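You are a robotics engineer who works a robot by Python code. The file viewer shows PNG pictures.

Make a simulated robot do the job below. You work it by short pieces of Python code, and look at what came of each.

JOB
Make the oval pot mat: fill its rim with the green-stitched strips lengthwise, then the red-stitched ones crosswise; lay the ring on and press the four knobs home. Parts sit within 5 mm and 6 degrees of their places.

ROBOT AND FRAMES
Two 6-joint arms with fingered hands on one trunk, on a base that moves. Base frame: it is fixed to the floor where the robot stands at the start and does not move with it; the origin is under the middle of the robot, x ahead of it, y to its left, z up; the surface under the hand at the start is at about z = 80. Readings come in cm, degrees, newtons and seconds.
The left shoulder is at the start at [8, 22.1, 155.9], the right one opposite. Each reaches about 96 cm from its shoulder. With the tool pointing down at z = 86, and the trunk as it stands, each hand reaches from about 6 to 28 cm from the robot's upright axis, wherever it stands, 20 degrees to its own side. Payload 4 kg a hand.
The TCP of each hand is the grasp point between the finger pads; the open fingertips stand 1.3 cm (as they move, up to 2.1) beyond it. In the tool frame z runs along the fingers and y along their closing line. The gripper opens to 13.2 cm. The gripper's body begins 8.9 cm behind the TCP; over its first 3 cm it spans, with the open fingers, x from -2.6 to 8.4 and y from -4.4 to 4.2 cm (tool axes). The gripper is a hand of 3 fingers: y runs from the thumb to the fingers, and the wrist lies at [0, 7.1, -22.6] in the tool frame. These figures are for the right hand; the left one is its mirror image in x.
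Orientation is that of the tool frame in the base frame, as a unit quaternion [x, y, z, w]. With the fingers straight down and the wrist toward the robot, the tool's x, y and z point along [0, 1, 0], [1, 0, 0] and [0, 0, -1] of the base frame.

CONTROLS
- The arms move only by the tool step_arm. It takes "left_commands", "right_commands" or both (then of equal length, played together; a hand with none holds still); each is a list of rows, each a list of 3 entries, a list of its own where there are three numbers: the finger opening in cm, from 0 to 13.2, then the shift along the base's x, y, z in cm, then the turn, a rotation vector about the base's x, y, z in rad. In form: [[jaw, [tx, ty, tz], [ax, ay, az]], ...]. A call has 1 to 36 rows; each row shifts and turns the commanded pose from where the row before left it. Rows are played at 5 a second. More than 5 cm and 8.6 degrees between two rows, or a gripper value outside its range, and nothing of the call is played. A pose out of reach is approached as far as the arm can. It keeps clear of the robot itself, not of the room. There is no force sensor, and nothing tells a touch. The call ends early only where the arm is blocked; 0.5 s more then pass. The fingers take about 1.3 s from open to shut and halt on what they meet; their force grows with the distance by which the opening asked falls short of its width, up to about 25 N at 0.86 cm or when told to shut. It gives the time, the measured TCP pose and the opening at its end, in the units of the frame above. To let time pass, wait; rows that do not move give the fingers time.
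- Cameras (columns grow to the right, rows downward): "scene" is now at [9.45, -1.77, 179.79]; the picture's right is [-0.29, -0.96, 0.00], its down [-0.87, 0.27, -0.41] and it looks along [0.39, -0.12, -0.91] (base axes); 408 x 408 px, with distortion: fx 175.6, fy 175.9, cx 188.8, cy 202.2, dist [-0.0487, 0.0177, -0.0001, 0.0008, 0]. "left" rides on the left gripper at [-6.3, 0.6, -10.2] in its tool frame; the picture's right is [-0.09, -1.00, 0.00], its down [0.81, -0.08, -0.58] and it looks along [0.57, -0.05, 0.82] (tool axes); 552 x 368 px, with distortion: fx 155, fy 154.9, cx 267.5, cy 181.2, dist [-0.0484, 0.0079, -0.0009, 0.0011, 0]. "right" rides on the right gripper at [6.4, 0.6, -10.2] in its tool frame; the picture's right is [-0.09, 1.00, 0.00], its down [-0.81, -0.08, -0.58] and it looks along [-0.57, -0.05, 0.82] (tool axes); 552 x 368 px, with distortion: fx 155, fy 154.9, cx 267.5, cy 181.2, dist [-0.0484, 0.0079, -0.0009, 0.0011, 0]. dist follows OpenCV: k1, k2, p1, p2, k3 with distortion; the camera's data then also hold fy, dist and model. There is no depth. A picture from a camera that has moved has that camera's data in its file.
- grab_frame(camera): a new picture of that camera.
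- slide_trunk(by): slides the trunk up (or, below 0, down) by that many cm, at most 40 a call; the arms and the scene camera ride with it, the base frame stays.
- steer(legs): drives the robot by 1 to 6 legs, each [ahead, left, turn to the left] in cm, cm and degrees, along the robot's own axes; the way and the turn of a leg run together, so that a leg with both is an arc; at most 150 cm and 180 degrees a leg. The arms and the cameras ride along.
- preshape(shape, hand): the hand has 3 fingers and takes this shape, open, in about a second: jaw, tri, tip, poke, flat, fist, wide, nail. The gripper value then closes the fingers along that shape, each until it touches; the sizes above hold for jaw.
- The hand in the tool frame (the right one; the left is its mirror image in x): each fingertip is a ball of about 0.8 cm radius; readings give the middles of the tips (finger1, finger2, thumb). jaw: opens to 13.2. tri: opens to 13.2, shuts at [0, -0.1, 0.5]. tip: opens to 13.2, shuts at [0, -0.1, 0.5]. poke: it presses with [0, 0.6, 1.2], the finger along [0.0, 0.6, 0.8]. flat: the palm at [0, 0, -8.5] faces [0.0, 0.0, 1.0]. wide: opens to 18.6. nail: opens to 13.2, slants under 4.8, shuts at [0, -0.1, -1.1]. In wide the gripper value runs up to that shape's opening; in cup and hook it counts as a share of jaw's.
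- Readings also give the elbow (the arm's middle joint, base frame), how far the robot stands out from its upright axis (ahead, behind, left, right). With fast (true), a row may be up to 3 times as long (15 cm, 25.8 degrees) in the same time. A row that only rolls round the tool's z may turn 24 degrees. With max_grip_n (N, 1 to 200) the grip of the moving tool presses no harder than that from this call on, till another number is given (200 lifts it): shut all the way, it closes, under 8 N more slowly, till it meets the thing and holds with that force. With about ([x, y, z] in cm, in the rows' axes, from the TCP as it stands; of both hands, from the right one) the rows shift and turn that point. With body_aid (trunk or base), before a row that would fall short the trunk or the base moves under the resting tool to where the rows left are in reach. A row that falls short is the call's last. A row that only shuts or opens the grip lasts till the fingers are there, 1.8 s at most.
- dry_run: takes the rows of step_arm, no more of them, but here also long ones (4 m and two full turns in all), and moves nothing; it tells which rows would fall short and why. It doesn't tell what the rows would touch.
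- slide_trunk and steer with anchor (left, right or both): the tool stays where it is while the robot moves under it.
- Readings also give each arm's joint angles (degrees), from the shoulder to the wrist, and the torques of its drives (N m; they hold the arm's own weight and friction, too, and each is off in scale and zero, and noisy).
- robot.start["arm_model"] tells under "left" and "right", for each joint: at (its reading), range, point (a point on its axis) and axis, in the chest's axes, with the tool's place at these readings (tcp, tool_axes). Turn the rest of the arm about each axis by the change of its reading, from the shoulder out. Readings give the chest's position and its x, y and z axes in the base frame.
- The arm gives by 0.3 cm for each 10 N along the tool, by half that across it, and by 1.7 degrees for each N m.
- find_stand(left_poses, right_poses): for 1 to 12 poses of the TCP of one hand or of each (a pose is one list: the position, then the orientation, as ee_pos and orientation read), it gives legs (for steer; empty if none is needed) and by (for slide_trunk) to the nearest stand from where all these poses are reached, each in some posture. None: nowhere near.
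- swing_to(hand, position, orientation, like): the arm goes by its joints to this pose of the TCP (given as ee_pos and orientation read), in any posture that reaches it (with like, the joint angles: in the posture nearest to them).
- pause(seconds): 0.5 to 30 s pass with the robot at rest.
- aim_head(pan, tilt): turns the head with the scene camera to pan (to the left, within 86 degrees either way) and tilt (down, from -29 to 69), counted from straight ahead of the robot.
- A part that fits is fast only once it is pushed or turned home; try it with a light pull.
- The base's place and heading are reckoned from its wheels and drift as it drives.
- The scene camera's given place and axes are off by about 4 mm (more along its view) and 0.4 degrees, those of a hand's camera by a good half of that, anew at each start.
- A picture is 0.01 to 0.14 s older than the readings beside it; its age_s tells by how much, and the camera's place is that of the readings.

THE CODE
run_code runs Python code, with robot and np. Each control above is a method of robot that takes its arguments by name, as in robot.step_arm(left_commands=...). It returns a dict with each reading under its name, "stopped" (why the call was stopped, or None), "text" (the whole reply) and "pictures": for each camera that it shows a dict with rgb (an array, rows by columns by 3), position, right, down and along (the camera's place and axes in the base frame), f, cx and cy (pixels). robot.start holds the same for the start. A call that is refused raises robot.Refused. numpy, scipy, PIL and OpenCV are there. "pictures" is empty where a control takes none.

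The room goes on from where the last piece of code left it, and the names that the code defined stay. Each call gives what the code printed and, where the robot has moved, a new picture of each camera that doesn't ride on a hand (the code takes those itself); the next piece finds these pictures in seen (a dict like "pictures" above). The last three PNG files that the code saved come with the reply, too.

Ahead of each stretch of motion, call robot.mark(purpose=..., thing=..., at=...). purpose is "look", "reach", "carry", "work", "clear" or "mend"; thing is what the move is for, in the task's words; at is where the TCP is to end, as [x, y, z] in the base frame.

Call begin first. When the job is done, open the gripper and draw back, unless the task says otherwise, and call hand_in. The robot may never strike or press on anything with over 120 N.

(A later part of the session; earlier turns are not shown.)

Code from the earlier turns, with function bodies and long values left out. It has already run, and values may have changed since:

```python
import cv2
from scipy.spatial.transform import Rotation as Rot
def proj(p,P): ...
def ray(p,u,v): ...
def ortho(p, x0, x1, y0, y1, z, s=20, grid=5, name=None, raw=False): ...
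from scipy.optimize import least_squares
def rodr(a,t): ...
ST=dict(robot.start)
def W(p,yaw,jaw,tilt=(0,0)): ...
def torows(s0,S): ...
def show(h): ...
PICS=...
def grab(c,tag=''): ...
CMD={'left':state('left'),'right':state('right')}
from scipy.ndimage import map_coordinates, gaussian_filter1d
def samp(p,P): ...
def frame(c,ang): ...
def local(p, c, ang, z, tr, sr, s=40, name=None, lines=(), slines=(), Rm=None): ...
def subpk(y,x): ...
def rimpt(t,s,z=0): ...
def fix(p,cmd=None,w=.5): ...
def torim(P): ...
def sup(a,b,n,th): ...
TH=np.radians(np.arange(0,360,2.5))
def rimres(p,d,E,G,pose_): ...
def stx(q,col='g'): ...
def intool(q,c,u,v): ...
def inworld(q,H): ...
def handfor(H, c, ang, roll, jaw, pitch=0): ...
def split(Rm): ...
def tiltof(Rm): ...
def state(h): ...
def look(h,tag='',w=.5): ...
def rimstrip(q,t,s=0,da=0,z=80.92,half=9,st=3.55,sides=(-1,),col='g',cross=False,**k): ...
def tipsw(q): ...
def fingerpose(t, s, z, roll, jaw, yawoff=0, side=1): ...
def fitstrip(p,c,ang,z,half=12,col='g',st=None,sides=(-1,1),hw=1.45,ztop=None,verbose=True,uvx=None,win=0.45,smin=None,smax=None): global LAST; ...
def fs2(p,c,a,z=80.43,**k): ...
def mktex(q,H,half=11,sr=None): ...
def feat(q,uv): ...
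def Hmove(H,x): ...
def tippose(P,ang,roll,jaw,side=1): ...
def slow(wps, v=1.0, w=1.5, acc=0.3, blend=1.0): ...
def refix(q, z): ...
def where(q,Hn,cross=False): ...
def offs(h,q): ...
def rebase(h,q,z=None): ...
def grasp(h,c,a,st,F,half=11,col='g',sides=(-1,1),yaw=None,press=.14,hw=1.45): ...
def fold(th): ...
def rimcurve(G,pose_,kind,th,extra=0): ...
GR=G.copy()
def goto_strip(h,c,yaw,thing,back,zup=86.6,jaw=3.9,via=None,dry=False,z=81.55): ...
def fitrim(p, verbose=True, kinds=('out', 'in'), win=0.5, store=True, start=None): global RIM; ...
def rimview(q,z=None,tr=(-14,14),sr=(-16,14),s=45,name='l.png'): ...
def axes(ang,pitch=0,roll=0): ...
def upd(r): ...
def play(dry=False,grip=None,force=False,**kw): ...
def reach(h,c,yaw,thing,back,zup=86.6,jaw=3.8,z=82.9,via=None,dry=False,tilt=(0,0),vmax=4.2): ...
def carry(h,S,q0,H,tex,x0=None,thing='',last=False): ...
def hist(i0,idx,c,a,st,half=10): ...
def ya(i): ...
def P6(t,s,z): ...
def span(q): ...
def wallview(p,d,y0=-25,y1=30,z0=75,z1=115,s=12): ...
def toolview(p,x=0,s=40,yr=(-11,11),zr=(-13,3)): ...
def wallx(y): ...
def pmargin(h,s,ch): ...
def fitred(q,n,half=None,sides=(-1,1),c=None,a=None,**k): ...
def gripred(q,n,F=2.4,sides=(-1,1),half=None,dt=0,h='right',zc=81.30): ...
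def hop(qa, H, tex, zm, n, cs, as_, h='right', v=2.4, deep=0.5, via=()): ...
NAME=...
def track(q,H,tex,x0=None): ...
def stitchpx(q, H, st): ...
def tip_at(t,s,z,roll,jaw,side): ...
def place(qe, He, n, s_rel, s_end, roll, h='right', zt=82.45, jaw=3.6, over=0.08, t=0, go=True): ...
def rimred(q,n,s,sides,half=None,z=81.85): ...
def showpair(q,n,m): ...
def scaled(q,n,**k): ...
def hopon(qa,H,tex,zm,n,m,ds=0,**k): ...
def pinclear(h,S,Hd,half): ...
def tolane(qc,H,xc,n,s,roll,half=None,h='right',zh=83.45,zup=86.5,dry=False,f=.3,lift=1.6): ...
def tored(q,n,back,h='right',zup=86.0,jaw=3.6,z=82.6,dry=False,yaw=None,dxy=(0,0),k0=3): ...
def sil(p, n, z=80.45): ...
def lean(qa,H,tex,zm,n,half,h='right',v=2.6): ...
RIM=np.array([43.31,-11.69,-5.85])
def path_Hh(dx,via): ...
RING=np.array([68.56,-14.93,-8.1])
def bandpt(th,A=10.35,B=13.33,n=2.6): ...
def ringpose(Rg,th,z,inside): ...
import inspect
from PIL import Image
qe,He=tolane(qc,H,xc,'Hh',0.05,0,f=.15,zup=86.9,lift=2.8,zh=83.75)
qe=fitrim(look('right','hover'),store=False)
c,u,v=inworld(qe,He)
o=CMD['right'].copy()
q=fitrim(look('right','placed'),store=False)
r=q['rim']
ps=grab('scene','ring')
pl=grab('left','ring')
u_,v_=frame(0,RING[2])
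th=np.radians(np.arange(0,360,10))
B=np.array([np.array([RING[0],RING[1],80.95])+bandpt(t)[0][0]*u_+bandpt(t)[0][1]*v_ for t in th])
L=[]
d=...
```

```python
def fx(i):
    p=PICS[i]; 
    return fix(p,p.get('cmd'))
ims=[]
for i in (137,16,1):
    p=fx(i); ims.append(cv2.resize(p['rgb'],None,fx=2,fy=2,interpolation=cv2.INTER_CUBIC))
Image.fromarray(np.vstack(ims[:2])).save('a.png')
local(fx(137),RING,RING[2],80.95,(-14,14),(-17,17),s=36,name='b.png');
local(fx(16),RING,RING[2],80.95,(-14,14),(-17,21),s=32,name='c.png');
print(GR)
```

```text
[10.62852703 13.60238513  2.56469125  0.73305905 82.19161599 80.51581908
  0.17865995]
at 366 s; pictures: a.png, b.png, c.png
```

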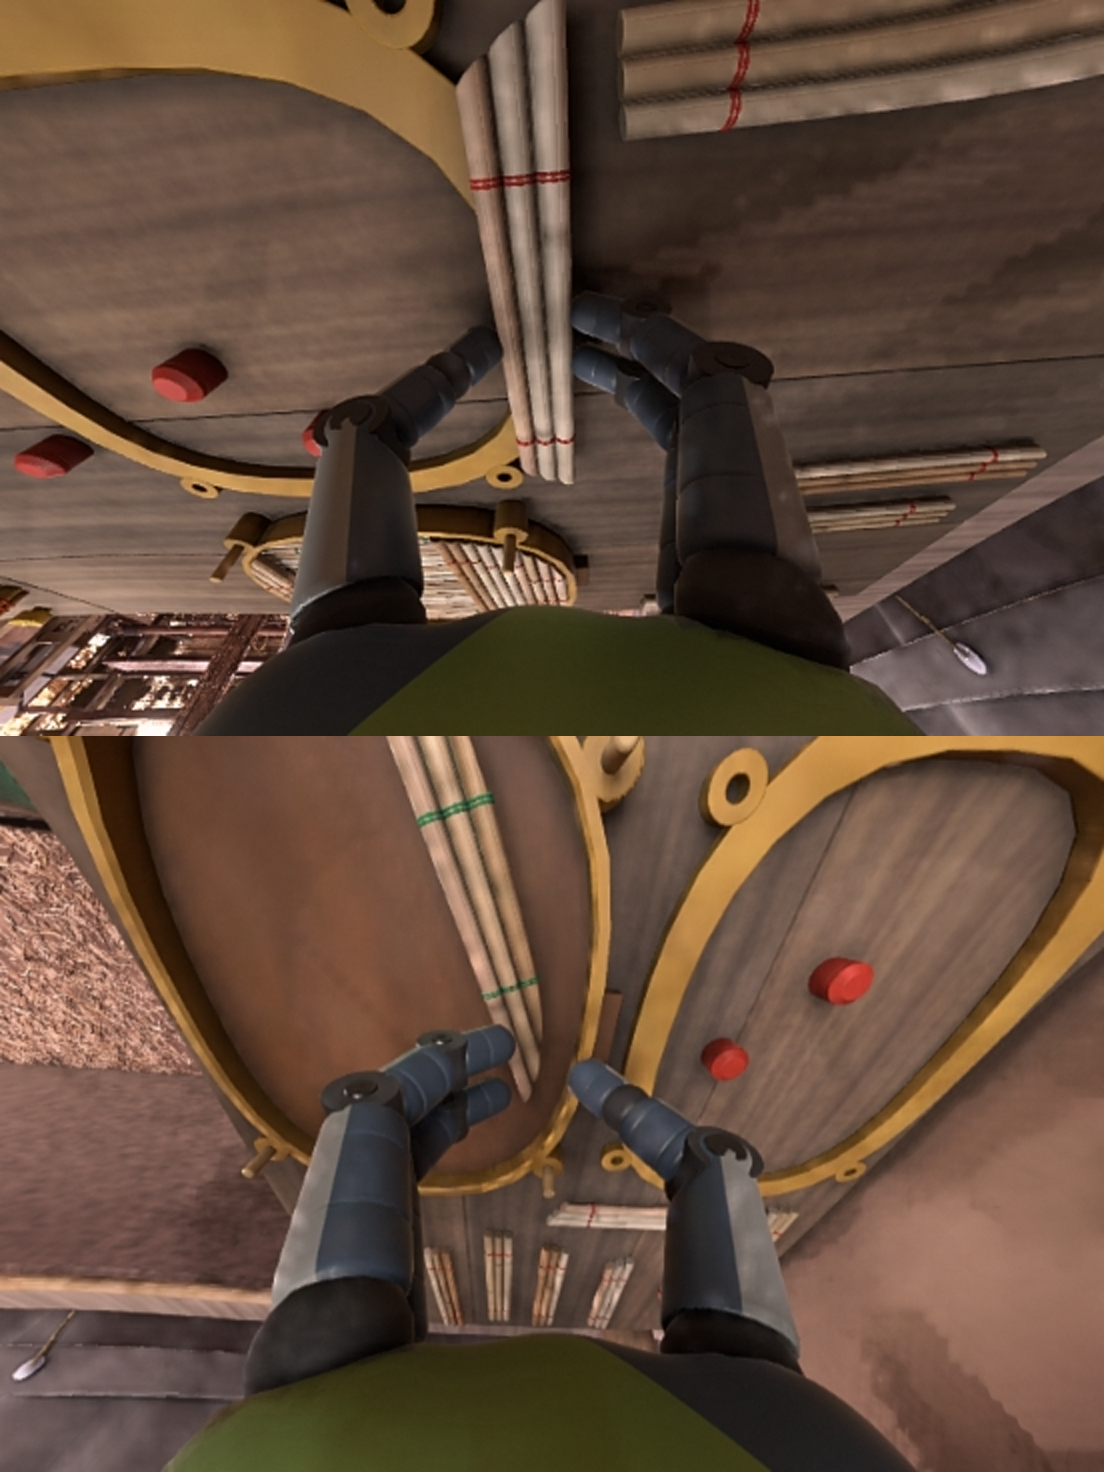

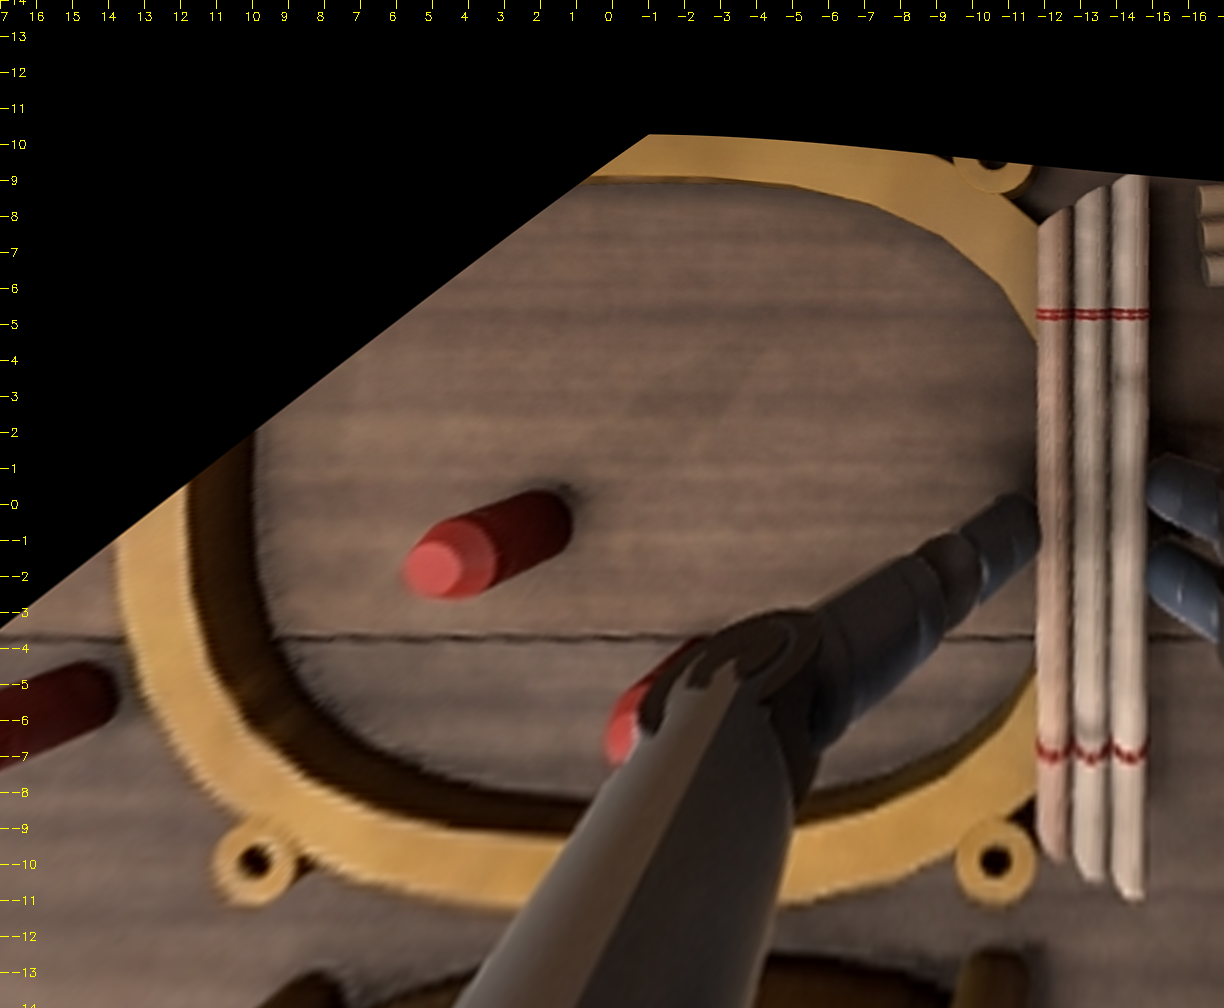

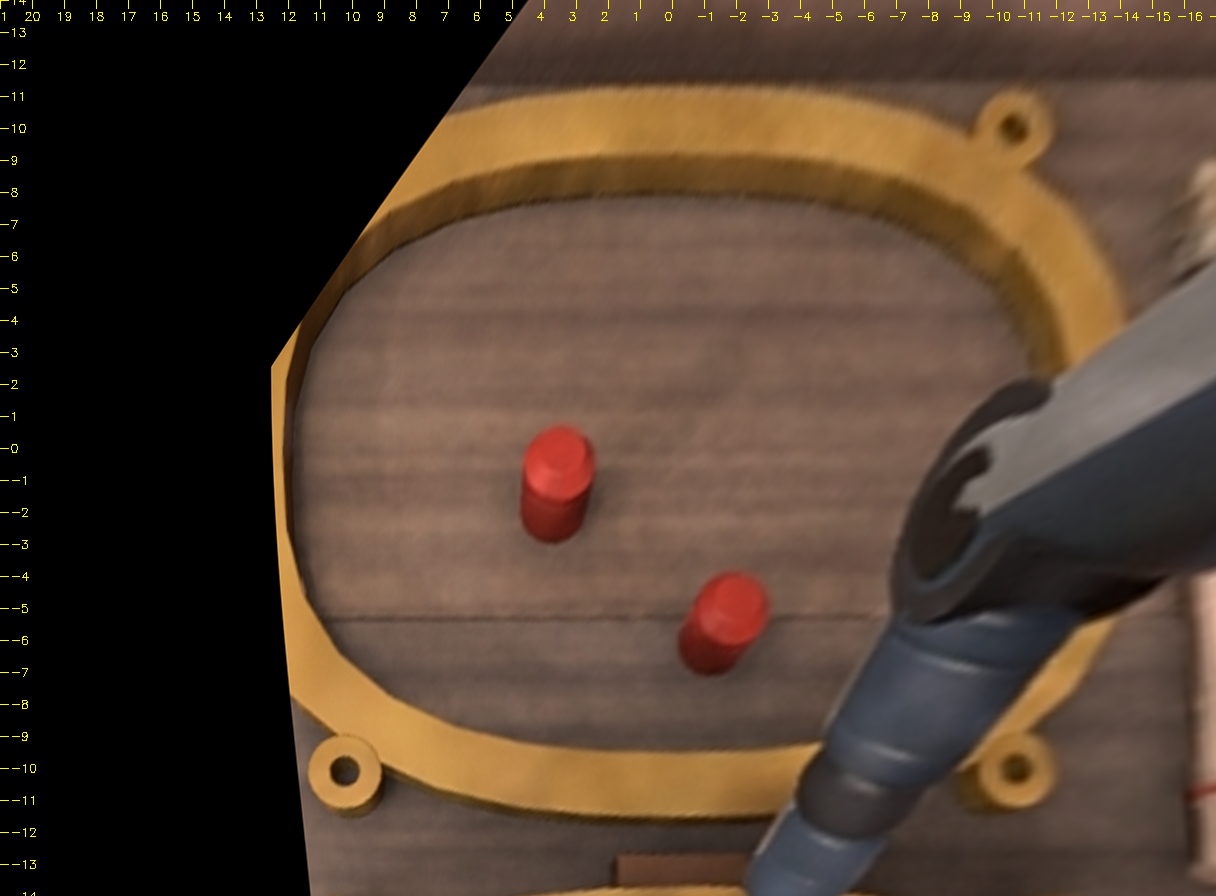

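```python
PINS={'FL':(9.98,10.42),'FR':(9.98,-10.42),'NL':(-9.98,10.42),'NR':(-9.98,-10.42)}
KNOB={'K1':(64.6,3.8),'K2':(72.7,.6),'K3':(68,-10.5),'K4':(63,-15.6)}
def ringset(th):
    return [('left',ringpose(RING,th,81.4,True)),('left',ringpose(RING,th,86.8,True)),('left',ringpose(RIM,th,86.8,True)),('left',ringpose(RIM,th,83.7,True)),
            ('right',ringpose(RING,th+180,81.4,False)),('right',ringpose(RING,th+180,86.8,False)),('right',ringpose(RIM,th+180,86.8,False)),('right',ringpose(RIM,th+180,83.7,False))]
for h,s in ringset(60): print(h,s.round(1))
res=[]
for bx in (2.8,6):
  for by in (-2.65,-8,-12,-16,-20):
    for cz in (131.7,136,140,144):
        ch=np.array([bx,by,cz]); m=[pmargin(h,s,ch)[0] for h,s in ringset(60)]
        res.append((round(min(m),1),bx,by,cz,np.round(m).astype(int).tolist()))
for r in sorted(res,key=lambda r:-r[0])[:14]: print(r)
print([r for r in res if r[2]==-2.65])
```

```text
left [  76.3   -4.    81.4 -131.3    0.     0.     3. ]
left [  76.3   -4.    86.8 -131.3    0.     0.     3. ]
left [  50.6   -0.4   86.8 -129.1    0.     0.     3. ]
left [  50.6   -0.4   83.7 -129.1    0.     0.     3. ]
right [  60.9  -25.9   81.4 -131.3    0.     0.     3. ]
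right [  60.9  -25.9   86.8 -131.3    0.     0.     3. ]
right [  36.1  -22.9   86.8 -129.1    0.     0.     3. ]
right [  36.1  -22.9   83.7 -129.1    0.     0.     3. ]
(np.float64(16.3), 6, -16, 140, [37, 41, 23, 27, 35, 31, 16, 18])
(np.float64(14.7), 6, -12, 140, [29, 40, 19, 23, 40, 36, 15, 20])
(np.float64(13.7), 2.8, -16, 136, [31, 40, 19, 23, 34, 30, 14, 18])
(np.float64(12.1), 2.8, -12, 136, [19, 40, 16, 20, 38, 33, 12, 17])
(np.float64(11.1), 2.8, -20, 140, [15, 41, 27, 31, 32, 28, 11, 12])
(np.float64(10.3), 6, -16, 136, [43, 35, 17, 22, 32, 29, 10, 15])
(np.float64(9.4), 2.8, -20, 136, [37, 41, 22, 26, 29, 26, 9, 11])
(np.float64(8.7), 6, -12, 136, [43, 35, 14, 18, 37, 32, 9, 13])
(np.float64(8.3), 6, -20, 144, [25, 46, 32, 36, 34, 30, 8, 9])
(np.float64(8.0), 2.8, -16, 131.7, [42, 34, 13, 17, 31, 27, 8, 12])
(np.float64(7.9), 6, -8, 136, [35, 35, 11, 15, 37, 30, 8, 13])
(np.float64(7.6), 2.8, -20, 131.7, [43, 35, 16, 20, 26, 23, 8, 9])
(np.float64(6.9), 6, -20, 140, [42, 42, 26, 31, 31, 27, 7, 8])
(np.float64(6.3), 2.8, -12, 131.7, [38, 34, 10, 14, 35, 27, 6, 10])
[(-50, 2.8, -2.65, 131.7, [-50, 27, 5, 9, 30, 23, 6, 10]), (-50, 2.8, -2.65, 136, [-50, -50, 11, 14, 35, 28, 12, 16]), (-50, 2.8, -2.65, 140, [-50, -50, 15, 19, 41, 34, 17, 22]), (-50, 2.8, -2.65, 144, [-50, -50, 20, 24, 47, 39, 24, 29]), (np.float64(2.1), 6, -2.65, 131.7, [34, 30, 3, 7, 28, 21, 2, 6]), (-50, 6, -2.65, 136, [-50, 36, 8, 12, 34, 27, 8, 13]), (-50, 6, -2.65, 140, [-50, 22, 13, 17, 39, 32, 14, 19]), (-50, 6, -2.65, 144, [-50, -50, 18, 22, 45, 37, 21, 26])]
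at 366 s; pictures: none, as the robot has not moved
```

```python
def bestyaw(h,P,ch,zs):
    out=[]
    for y in range(-330,30,15):
        out.append((min(pmargin(h,W([P[0],P[1],z],y,3),ch)[0] for z in zs),y))
    return out
for ch in ([6,-16,140],[6,-13,140],[2.8,-14,137]):
    ch=np.array(ch,float); print(ch, min(pmargin(h,s,ch)[0] for h,s in ringset(60)))
    for h in ('left','right'):
        for n,P in list(KNOB.items())+[(k,rimpt(*v)) for k,v in PINS.items()]:
            o=bestyaw(h,P,ch,(81.7,87) if n[0]=='K' else (85,88.5)); b=max(o); ok=[y for m,y in o if m>10]
            print('  ',h,n,np.round(P[:2],0),'best %.0f at %d'%b,'ok',(min(ok),max(ok),len(ok)) if ok else None)
```

```text
[  6. -16. 140.] 16.275653510099886
   left K1 [65.  4.] best 37 at -225 ok (-270, -105, 10)
   left K2 [73.  1.] best 40 at -135 ok (-285, -75, 13)
   left K3 [ 68. -10.] best 41 at -240 ok (-300, -105, 12)
   left K4 [ 63. -16.] best 36 at -165 ok (-300, -120, 11)
   left FL [54. -2.] best 32 at -150 ok (-270, -120, 9)
   left FR [ 52. -23.] best 34 at -255 ok (-300, -135, 10)
   left NL [34. -0.] best 13 at -135 ok (-270, -135, 5)
   left NR [ 32. -21.] best 24 at -285 ok (-300, -165, 8)
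   right K1 [65.  4.] best 36 at -105 ok (-195, -90, 6)
   right K2 [73.  1.] best -50 at 15 ok None
   right K3 [ 68. -10.] best 42 at -105 ok (-240, -60, 11)
   right K4 [ 63. -16.] best 37 at -195 ok (-240, -60, 11)
   right FL [54. -2.] best 38 at -180 ok (-225, -60, 10)
   right FR [ 52. -23.] best 33 at -120 ok (-225, -90, 8)
   right NL [34. -0.] best 31 at -75 ok (-195, -45, 9)
   right NR [ 32. -21.] best 16 at -75 ok (-210, -75, 8)
[  6. -13. 140.] 15.036802205790906
   left K1 [65.  4.] best 36 at -225 ok (-270, -105, 10)
   left K2 [73.  1.] best 39 at -240 ok (-285, -90, 12)
   left K3 [ 68. -10.] best 39 at -240 ok (-300, -105, 12)
   left K4 [ 63. -16.] best 40 at -165 ok (-300, -120, 11)
   left FL [54. -2.] best 31 at -240 ok (-270, -120, 9)
   left FR [ 52. -23.] best 36 at -180 ok (-300, -135, 10)
   left NL [34. -0.] best 14 at -270 ok (-270, -135, 6)
   left NR [ 32. -21.] best 27 at -285 ok (-300, -165, 8)
   right K1 [65.  4.] best 40 at -105 ok (-210, -75, 8)
   right K2 [73.  1.] best 16 at -165 ok (-165, -135, 2)
   right K3 [ 68. -10.] best 40 at -105 ok (-255, -60, 12)
   right K4 [ 63. -16.] best 36 at -120 ok (-240, -75, 10)
   right FL [54. -2.] best 35 at -180 ok (-225, -60, 10)
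   right FR [ 52. -23.] best 31 at -120 ok (-240, -90, 9)
   right NL [34. -0.] best 31 at -165 ok (-195, -45, 9)
   right NR [ 32. -21.] best 15 at -210 ok (-210, -75, 8)
[  2.8 -14.  137. ] 14.164311517860284
   left K1 [65.  4.] best 36 at -225 ok (-270, -105, 10)
   left K2 [73.  1.] best 38 at -135 ok (-270, -90, 11)
   left K3 [ 68. -10.] best 40 at -240 ok (-300, -105, 12)
   left K4 [ 63. -16.] best 36 at -165 ok (-300, -120, 11)
   left FL [54. -2.] best 28 at -150 ok (-270, -120, 9)
   left FR [ 52. -23.] best 33 at -255 ok (-300, -135, 10)
   left NL [34. -0.] best 13 at -135 ok (-255, -135, 3)
   left NR [ 32. -21.] best 23 at -195 ok (-300, -165, 8)
   right K1 [65.  4.] best 38 at -180 ok (-195, -90, 6)
   right K2 [73.  1.] best -50 at 15 ok None
   right K3 [ 68. -10.] best 39 at -105 ok (-240, -75, 10)
   right K4 [ 63. -16.] best 35 at -120 ok (-240, -75, 10)
   right FL [54. -2.] best 32 at -105 ok (-225, -60, 10)
   right FR [ 52. -23.] best 28 at -120 ok (-225, -90, 8)
   right NL [34. -0.] best 29 at -165 ok (-195, -60, 8)
   right NR [ 32. -21.] best 13 at -210 ok (-210, -90, 5)
at 366 s; pictures: none, as the robot has not moved
```

```python
def dryat(ch,L,R):
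    off=np.r_[np.array(ST['chest position'])-ch,0,0,0,0]; L=np.array(L)+off; R=np.array(R)+off
    r=robot.dry_run(left_commands=torows(CMD['left'],L),right_commands=torows(CMD['right'],R)); print(r['text'][:700].split('\nleft fingertips')[0].split('\nright fingertips')[0])
for ch in ([2.85,-14,137],[6,-15,140]):
    ch=np.array(ch,float); print(ch)
    rs=ringset(60); L=[s for h,s in rs if h=='left']; R=[s for h,s in rs if h=='right']
    mid=lambda A:[A[0],A[1],(A[1]+A[2])/2,A[2],A[3]]
    L=mid(L); R=mid(R)
    # knobs: left K2->FL, K1->NL ; right K4->NR, K3->FR
    kp=lambda n,y,z=81.7: W([*KNOB[n],z],y,3); pp=lambda n,y,z=85: W(rimpt(*PINS[n],z),y,3)
    L+= [kp('K2',-135),pp('FL',-135),kp('K1',-135),pp('NL',-135)]
    R+= [kp('K4',-125),pp('NR',-125),kp('K3',-125),pp('FR',-125)]
    dryat(ch,L,R)
    print([round(pmargin('left',s,ch)[0]) for s in L],[round(pmargin('right',s,ch)[0]) for s in R])
```

```text
[  2.85 -14.   137.  ]
every row is in reach
[21, 41, 26, 19, 23, 46, 25, 39, 18] [37, 33, 28, 14, 19, 34, 14, 33, 34]
[  6. -15. 140.]
every row is in reach
[36, 41, 28, 22, 26, 47, 28, 42, 19] [37, 32, 28, 16, 21, 33, 15, 32, 34]
at 366 s; pictures: scene
```

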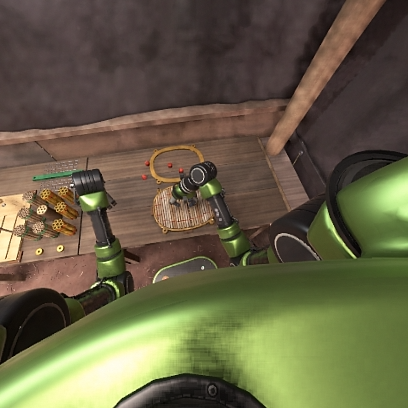

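```python
pre_scene=grab('scene','before step')
robot.mark(purpose='clear',thing=NAME['Hh'],at=[43.4,-11.6,91.3])
r=upd(robot.slide_trunk(by=7.5)); print(r['stopped'],r['chest position'])
robot.mark(purpose='reach',thing='ring',at=[45.9,-23.6,91.3])
r=upd(robot.steer(legs=[[2.5,-12,0]])); print(r['text'][:300]); print(r['stopped'],r['robot x, y, heading'],r['chest position'],r['chest axes'])
BASE=2
for h in ('left','right'): CMD[h]=state(h); show(h)
ps=grab('scene','stand2'); ql=look('left','stand2'); qr=look('right','stand2')
ortho(ps,25,90,-40,15,81.5,s=16,name='b.png')
Image.fromarray(np.vstack([cv2.resize(q_['rgb'],None,fx=2,fy=2,interpolation=cv2.INTER_CUBIC) for q_ in (ql,qr)])).save('a.png')
```

```text
None [2.92, -2.74, 139.15]
time_s: 369.3
left_ee_pos: [54.42, 7.51, 97.04]
left_orientation: [0.865, -0.501, 0.001, 0.0]
left_width: 3.66
left_shape: jaw
left_fingertips: [[-1.21, 2.64, 0.51], [1.19, 2.63, 0.5], [0.02, -2.64, 0.41]]
left_joint angles: [-5.3, 2.7, 0.0, 124.6, -21.8, -92.6, -152.5]
left_joint torques: [0.2, 7.9
None [5.04, -14.68, 0.0] [5.15, -14.66, 139.26] [[1.0, -0.003, -0.0015], [0.003, 1.0, -0.0008], [0.0015, 0.0008, 1.0]]
left pos [54.42  7.51 97.04] yaw -150.16 tilt [-0.06 -0.1 ] w 3.66 tips [[-1.21, 2.64, 0.51], [1.19, 2.63, 0.5], [0.02, -2.64, 0.41]] q [-5.3, 2.7, 0.0, 124.6, -21.8, -92.6, -152.5] chest [5.15, -14.66, 139.26] t 369.3 stopped None
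right pos [ 45.64 -23.78  91.36] yaw -96.65 tilt [ 0.06 -0.92] w 3.81 tips [[1.27, 2.62, 0.37], [-1.19, 2.81, 0.56], [0.05, -2.81, 0.4]] q [-10.8, -6.2, 0.0, 123.4, 38.5, -99.7, 119.6] chest [5.15, -14.66, 139.26] t 369.3 stopped None
meas-cmd [-0.1  -0.04  0.04] yaw 0.01 tilt [ 0.   -0.06]
meas-cmd [ 0.01 -0.05 -0.03] yaw 0.07 tilt [-0.05  0.05]
at 369 s; pictures: scene, b.png, a.png
```

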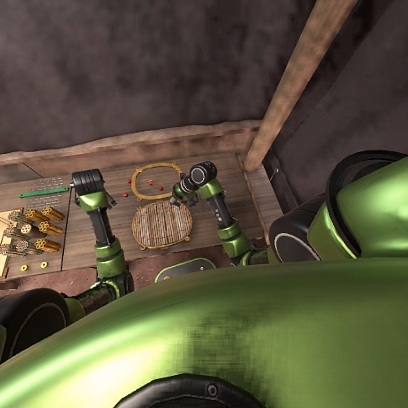

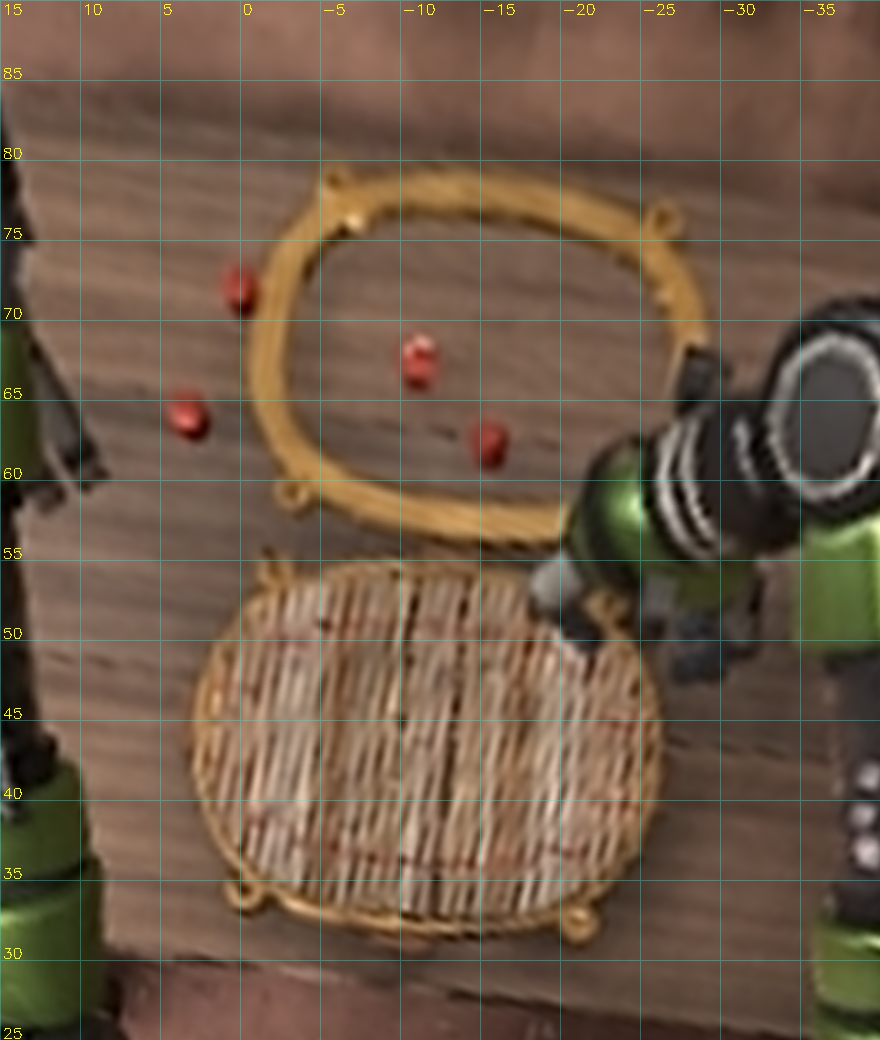

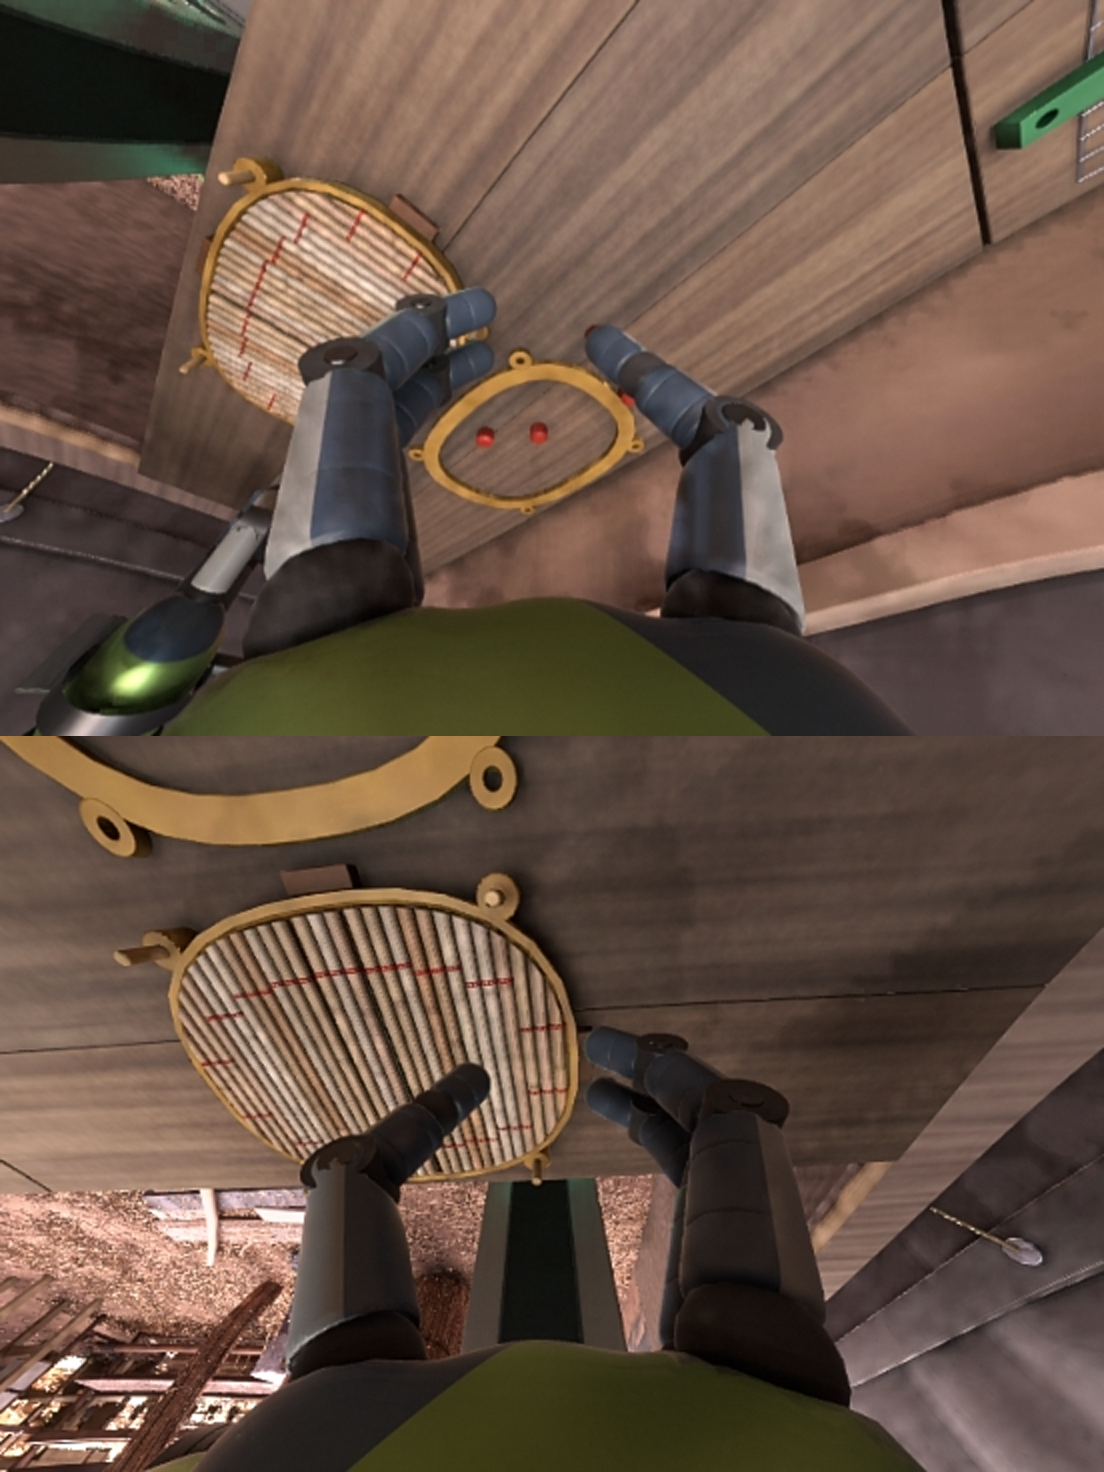

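```python
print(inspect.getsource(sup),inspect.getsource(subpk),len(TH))
RIM_old=RIM.copy()
qr2=fitrim(qr,store=False,win=.7); ql2=fitrim(ql,store=False,win=.7)
RG=dict(wo=0.0,wi=-1.35,re=1.12,rh=.47,et=9.98,es=10.42,h=.95)
def ringmodel(G=RG,step=5):
    th=np.radians(np.arange(0,360,step)+step/2.); L=[]
    for kind,ex in(('out',G['wo']),('in',G['wi'])):
        P,N=rimcurve(GR,[0,0,0],'out' if kind=='out' else 'in',th,extra=ex); P[:,2]=0
        for p_,n_ in zip(P,N):
            if kind=='out' and np.hypot(abs(p_[0])-9.3,abs(p_[1])-9.8)<2.0: L.append(('x',p_,n_)); continue
            L.append((kind,p_,n_ if kind=='out' else -n_))
    for st in(-1,1):
        for ss in(-1,1):
            c=np.array([st*G['et'],ss*G['es'],0]); a0=np.arctan2(ss*.62,st*.78)
            for a in a0+np.radians(np.arange(-100,101,25)): n_=np.array([np.cos(a),np.sin(a),0]); L.append(('eye',c+G['re']*n_,n_))
            for a in np.radians(np.arange(0,360,30)): n_=np.array([np.cos(a),np.sin(a),0]); L.append(('hole',c+G['rh']*n_,-n_))
    K=np.array([l[0] for l in L]); return K,np.array([l[1] for l in L]),np.array([l[2] for l in L])
def ringRm(x): return Rot.from_rotvec(np.radians([x[4],x[5],0])).as_matrix()@rodr([0,0,1],np.radians(x[2]))   # x: X,Y,heading,Ztop,tilt x,tilt y
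def ringw(x,P): return np.array([x[0],x[1],x[3]])+P@ringRm(x).T
def ringedges(p,x,win=.4,G=RG,kinds=('out','in','eye','hole'),dmax=45,amin=1.2):
    K,P,N=ringmodel(G); Pw=ringw(x,P); Nw=N@ringRm(x).T; up=ringRm(x)[:,2]; E=[]
    for i in range(len(K)):
        if K[i] not in kinds: continue
        d=Pw[i]-p['position']; dist=np.linalg.norm(d)
        if dist>dmax or -d[2]/dist<.33: continue
        w=min(win,.3) if K[i]=='hole' else win; X=np.arange(-w-.15,w+.15,.025); Tn=np.cross(up,Nw[i]); tw=.04 if K[i] in('hole','eye') else .15
        I=samp(p,Pw[i]+X[:,None,None]*Nw[i]+np.array([-tw,0,tw])[None,:,None]*Tn)
        if np.isnan(I).any(): continue
        I=I.mean(1)
        if (I[:,2]>I[:,0]*.9).any() or (I[:,1]>I[:,0]*.97).any() or (I[:,1]<I[:,0]*.42).any(): continue
        f=I[:,1]-.8*I[:,2]; g=-gaussian_filter1d(f,2,order=1); m=np.abs(X)<w; x0,amp=subpk(g[m],X[m])
        if amp>amin and f[X<x0-.1].max(initial=0)>45 and abs(x0)<w-.03: E.append((i,ray(p,*proj(p,Pw[i]+x0*Nw[i])),dist))
    return E
def ringres(p,E,x,M):
    K,P,N=M; i=np.array([e[0] for e in E]); D=np.array([e[1] for e in E]); dist=np.array([e[2] for e in E]); Rm=ringRm(x); up=Rm[:,2]; Pw=ringw(x,P[i]); o=p['position']
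    X=o+D*(((Pw-o)@up)/(D@up))[:,None]; return ((X-Pw)*(N[i]@Rm.T)).sum(1)/(.04+.002*dist/np.abs(D@up))
rob=lambda r: np.sign(r)*np.sqrt(np.log1p(r*r))
def fitring(p,x0,sd=(.6,.6,3,.12,.15,.15),win=.6,verbose=True,G=RG,**k):
    x0=np.array(x0,float); x=x0.copy(); M=ringmodel(G)
    for it in range(4):
        E=ringedges(p,x,win if it<2 else .25,G,**k)
        r=least_squares(lambda x: np.r_[rob(ringres(p,E,x,M)),(x-x0)/sd],x); x=r.x
    s=np.sqrt(np.diag(np.linalg.inv(r.jac.T@r.jac)))
    if verbose: print('ring',x.round(2),'n',len(E),'sd',s.round(2),'mad %.2f'%np.median(np.abs(r.fun[:-6])))
    LAST['E']=E; return x
def ringshow(p,x,name,s=34,tr=(-14,14),sr=(-17,17)):
    Rm=ringRm(x); im=local(p,x[:2],x[2],x[3],tr,sr,s,None,Rm=(Rm[:,0],Rm[:,1])); K,P,N=ringmodel()
    for k,p_ in zip(K,P):
        if k!='x': cv2.circle(im,(int((sr[1]-p_[1])*s),int((tr[1]-p_[0])*s)),1,(0,255,255),-1)
    if name: Image.fromarray(im).save(name)
    return im
x0=np.r_[RING,80.95,0,0]; FITS=[]
for p in [fx(i) for i in (16,137,1,20,34,32,136,135)]+[ql,qr]:
    x=fitring(p,x0,win=.8); FITS.append((p,x,LAST['E']))
ringshow(FITS[0][0],FITS[0][1],'a.png'); ringshow(FITS[1][0],FITS[1][1],'b.png'); ringshow(FITS[-2][0],FITS[-2][1],'c.png');
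```

```text
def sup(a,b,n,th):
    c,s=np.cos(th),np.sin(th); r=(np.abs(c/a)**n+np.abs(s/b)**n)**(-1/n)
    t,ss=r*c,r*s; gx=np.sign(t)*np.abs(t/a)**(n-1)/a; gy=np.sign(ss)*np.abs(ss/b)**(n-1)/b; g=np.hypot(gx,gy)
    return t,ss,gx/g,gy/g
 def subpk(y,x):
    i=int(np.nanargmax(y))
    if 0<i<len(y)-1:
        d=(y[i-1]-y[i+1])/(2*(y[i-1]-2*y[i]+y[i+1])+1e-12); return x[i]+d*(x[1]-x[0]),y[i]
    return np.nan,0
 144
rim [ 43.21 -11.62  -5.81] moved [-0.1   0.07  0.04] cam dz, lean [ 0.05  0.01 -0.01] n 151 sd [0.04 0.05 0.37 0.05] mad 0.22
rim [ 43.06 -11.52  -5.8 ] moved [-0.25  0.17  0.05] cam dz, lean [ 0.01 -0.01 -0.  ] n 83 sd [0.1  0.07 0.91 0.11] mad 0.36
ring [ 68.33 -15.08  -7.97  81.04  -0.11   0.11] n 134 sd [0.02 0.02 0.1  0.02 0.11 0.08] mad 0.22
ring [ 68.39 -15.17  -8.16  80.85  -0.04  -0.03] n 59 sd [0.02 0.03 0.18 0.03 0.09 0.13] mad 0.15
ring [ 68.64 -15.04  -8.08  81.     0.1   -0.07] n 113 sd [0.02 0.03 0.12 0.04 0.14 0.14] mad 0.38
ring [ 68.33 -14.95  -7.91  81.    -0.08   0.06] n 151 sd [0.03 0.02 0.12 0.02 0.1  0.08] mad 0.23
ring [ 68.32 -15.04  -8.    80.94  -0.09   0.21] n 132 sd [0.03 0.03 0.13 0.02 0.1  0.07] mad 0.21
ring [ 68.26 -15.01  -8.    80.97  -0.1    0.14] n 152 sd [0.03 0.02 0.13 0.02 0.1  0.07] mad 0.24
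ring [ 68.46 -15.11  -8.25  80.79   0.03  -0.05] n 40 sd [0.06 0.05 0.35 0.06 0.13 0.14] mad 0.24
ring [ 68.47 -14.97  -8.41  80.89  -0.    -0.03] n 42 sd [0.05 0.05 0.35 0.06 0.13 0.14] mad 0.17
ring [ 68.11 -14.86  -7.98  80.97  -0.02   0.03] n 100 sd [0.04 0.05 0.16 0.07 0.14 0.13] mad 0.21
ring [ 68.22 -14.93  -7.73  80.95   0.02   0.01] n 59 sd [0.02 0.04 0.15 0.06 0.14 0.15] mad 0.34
at 369 s; pictures: a.png, b.png, c.png
```

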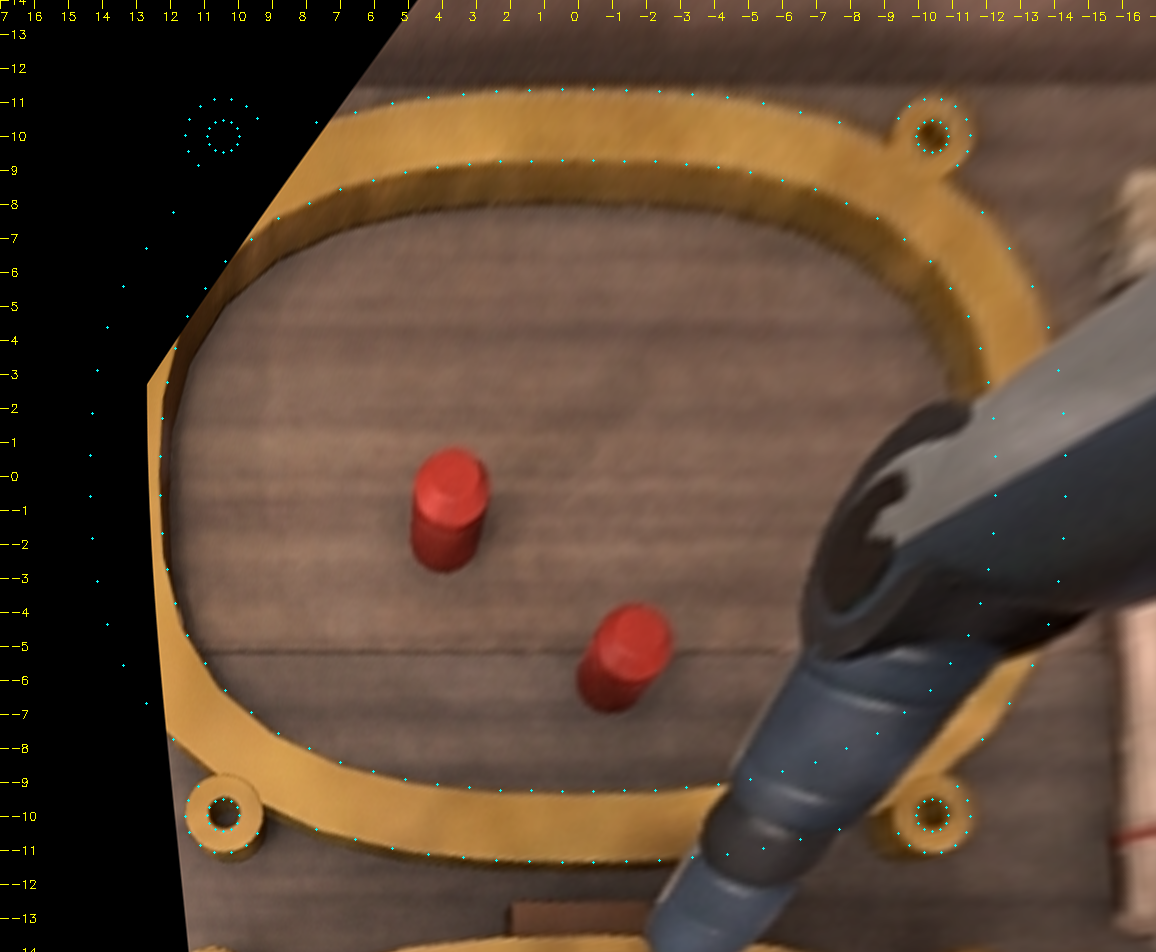

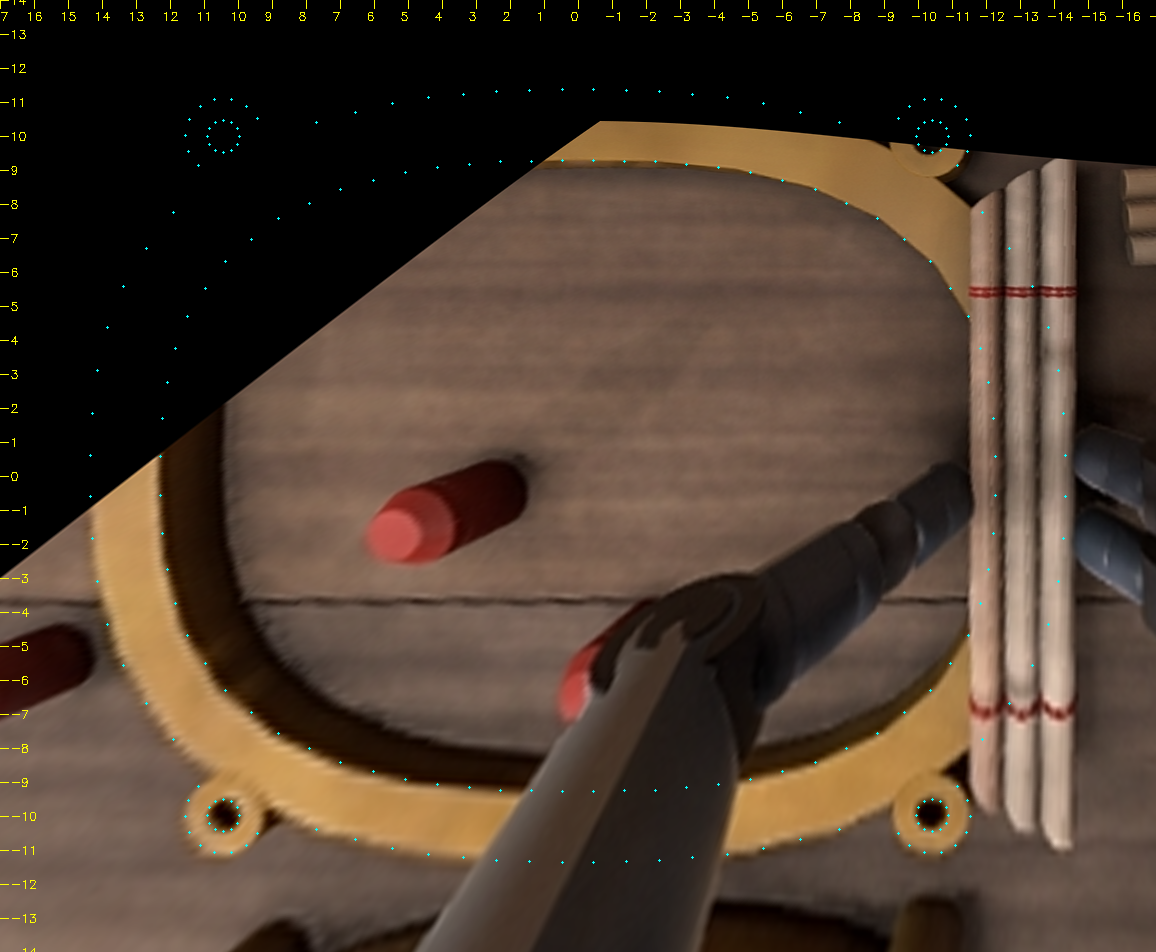

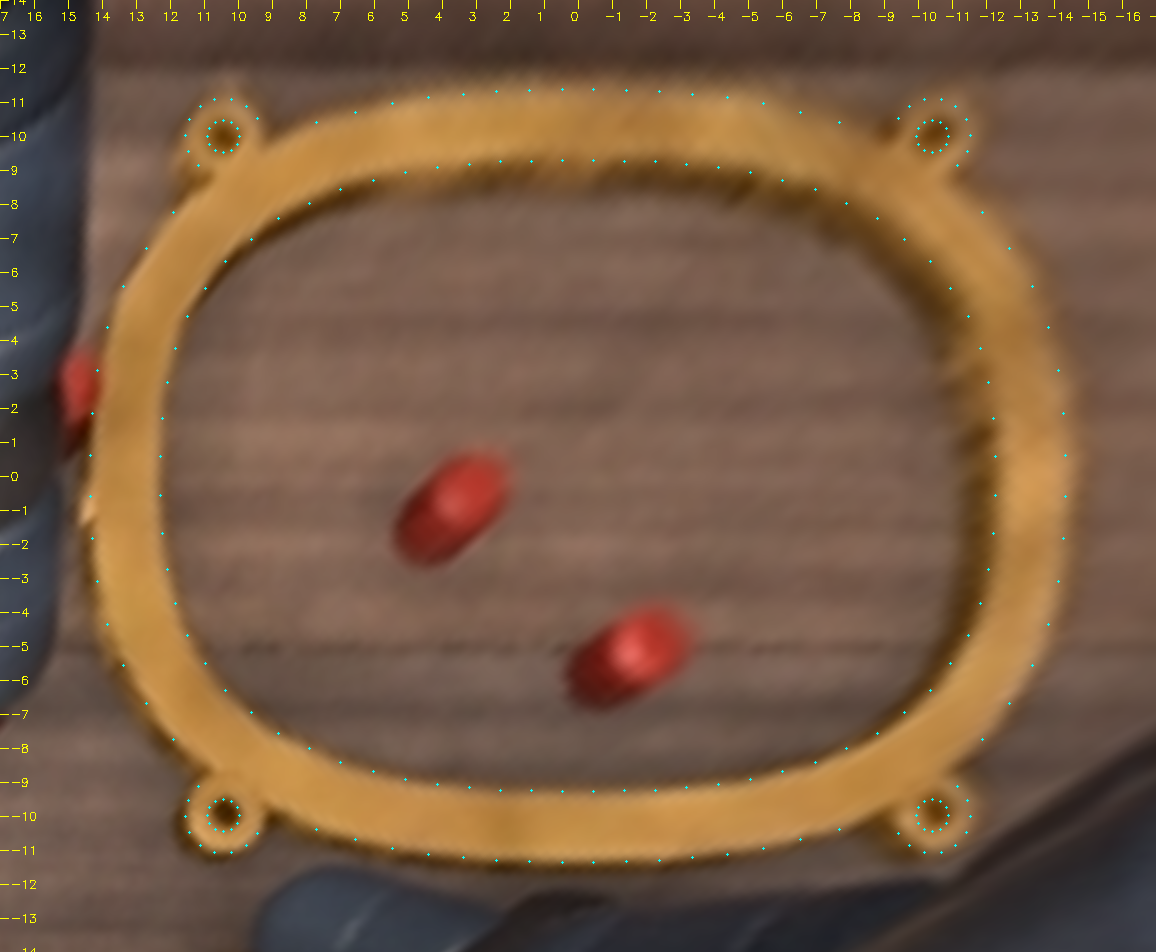

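```python
RIM=np.array([43.15,-11.58,-5.8]); RING=np.array([68.17,-14.9,-7.9])
def wallview(p,off=0,y0=-25,y1=20,z0=78,z1=112,s=12):
    ys=y1-(np.arange(int((y1-y0)*s))+.5)/s; zs=z1-(np.arange(int((z1-z0)*s))+.5)/s
    Z,Y=np.meshgrid(zs,ys,indexing='ij'); X=83.6+.135*(Y-1)+off
    uv=np.nan_to_num(proj(p,np.stack([X,Y,Z],-1)),nan=-99).astype(np.float32); im=cv2.remap(p['rgb'],uv[...,0],uv[...,1],cv2.INTER_CUBIC)
    for z in range(80,z1,5): r=int((z1-z)*s); cv2.line(im,(0,r),(30,r),(0,255,255),1); cv2.line(im,(im.shape[1]//2-10,r),(im.shape[1]//2+10,r),(0,255,255),1); cv2.putText(im,str(z),(2,r-2),0,.4,(255,255,0),1)
    cv2.putText(im,str(p['position'].round(0)),(60,14),0,.5,(255,255,0),1); return im
low=[i for i,p in enumerate(PICS) if p['cam']=='left' and p['position'][2]<94 and not np.isnan(proj(p,np.array([82.6,-2,96.]))).any() and 5<proj(p,np.array([82.6,-2,96.]))[0]<547 and 5<proj(p,np.array([82.6,-2,96.]))[1]<363]
print([(i,PICS[i]['position'].round(0).tolist(),proj(PICS[i],np.array([82.6,-2,96.])).round(0).tolist()) for i in low][:40])
A=[wallview(p) for p in (ps,ql,pl,fx(low[0]) if low else ql)]
Image.fromarray(np.vstack([np.hstack(A[:2]),np.hstack(A[2:])])).save('a.png')
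```

```text
[]
at 369 s; pictures: a.png
```

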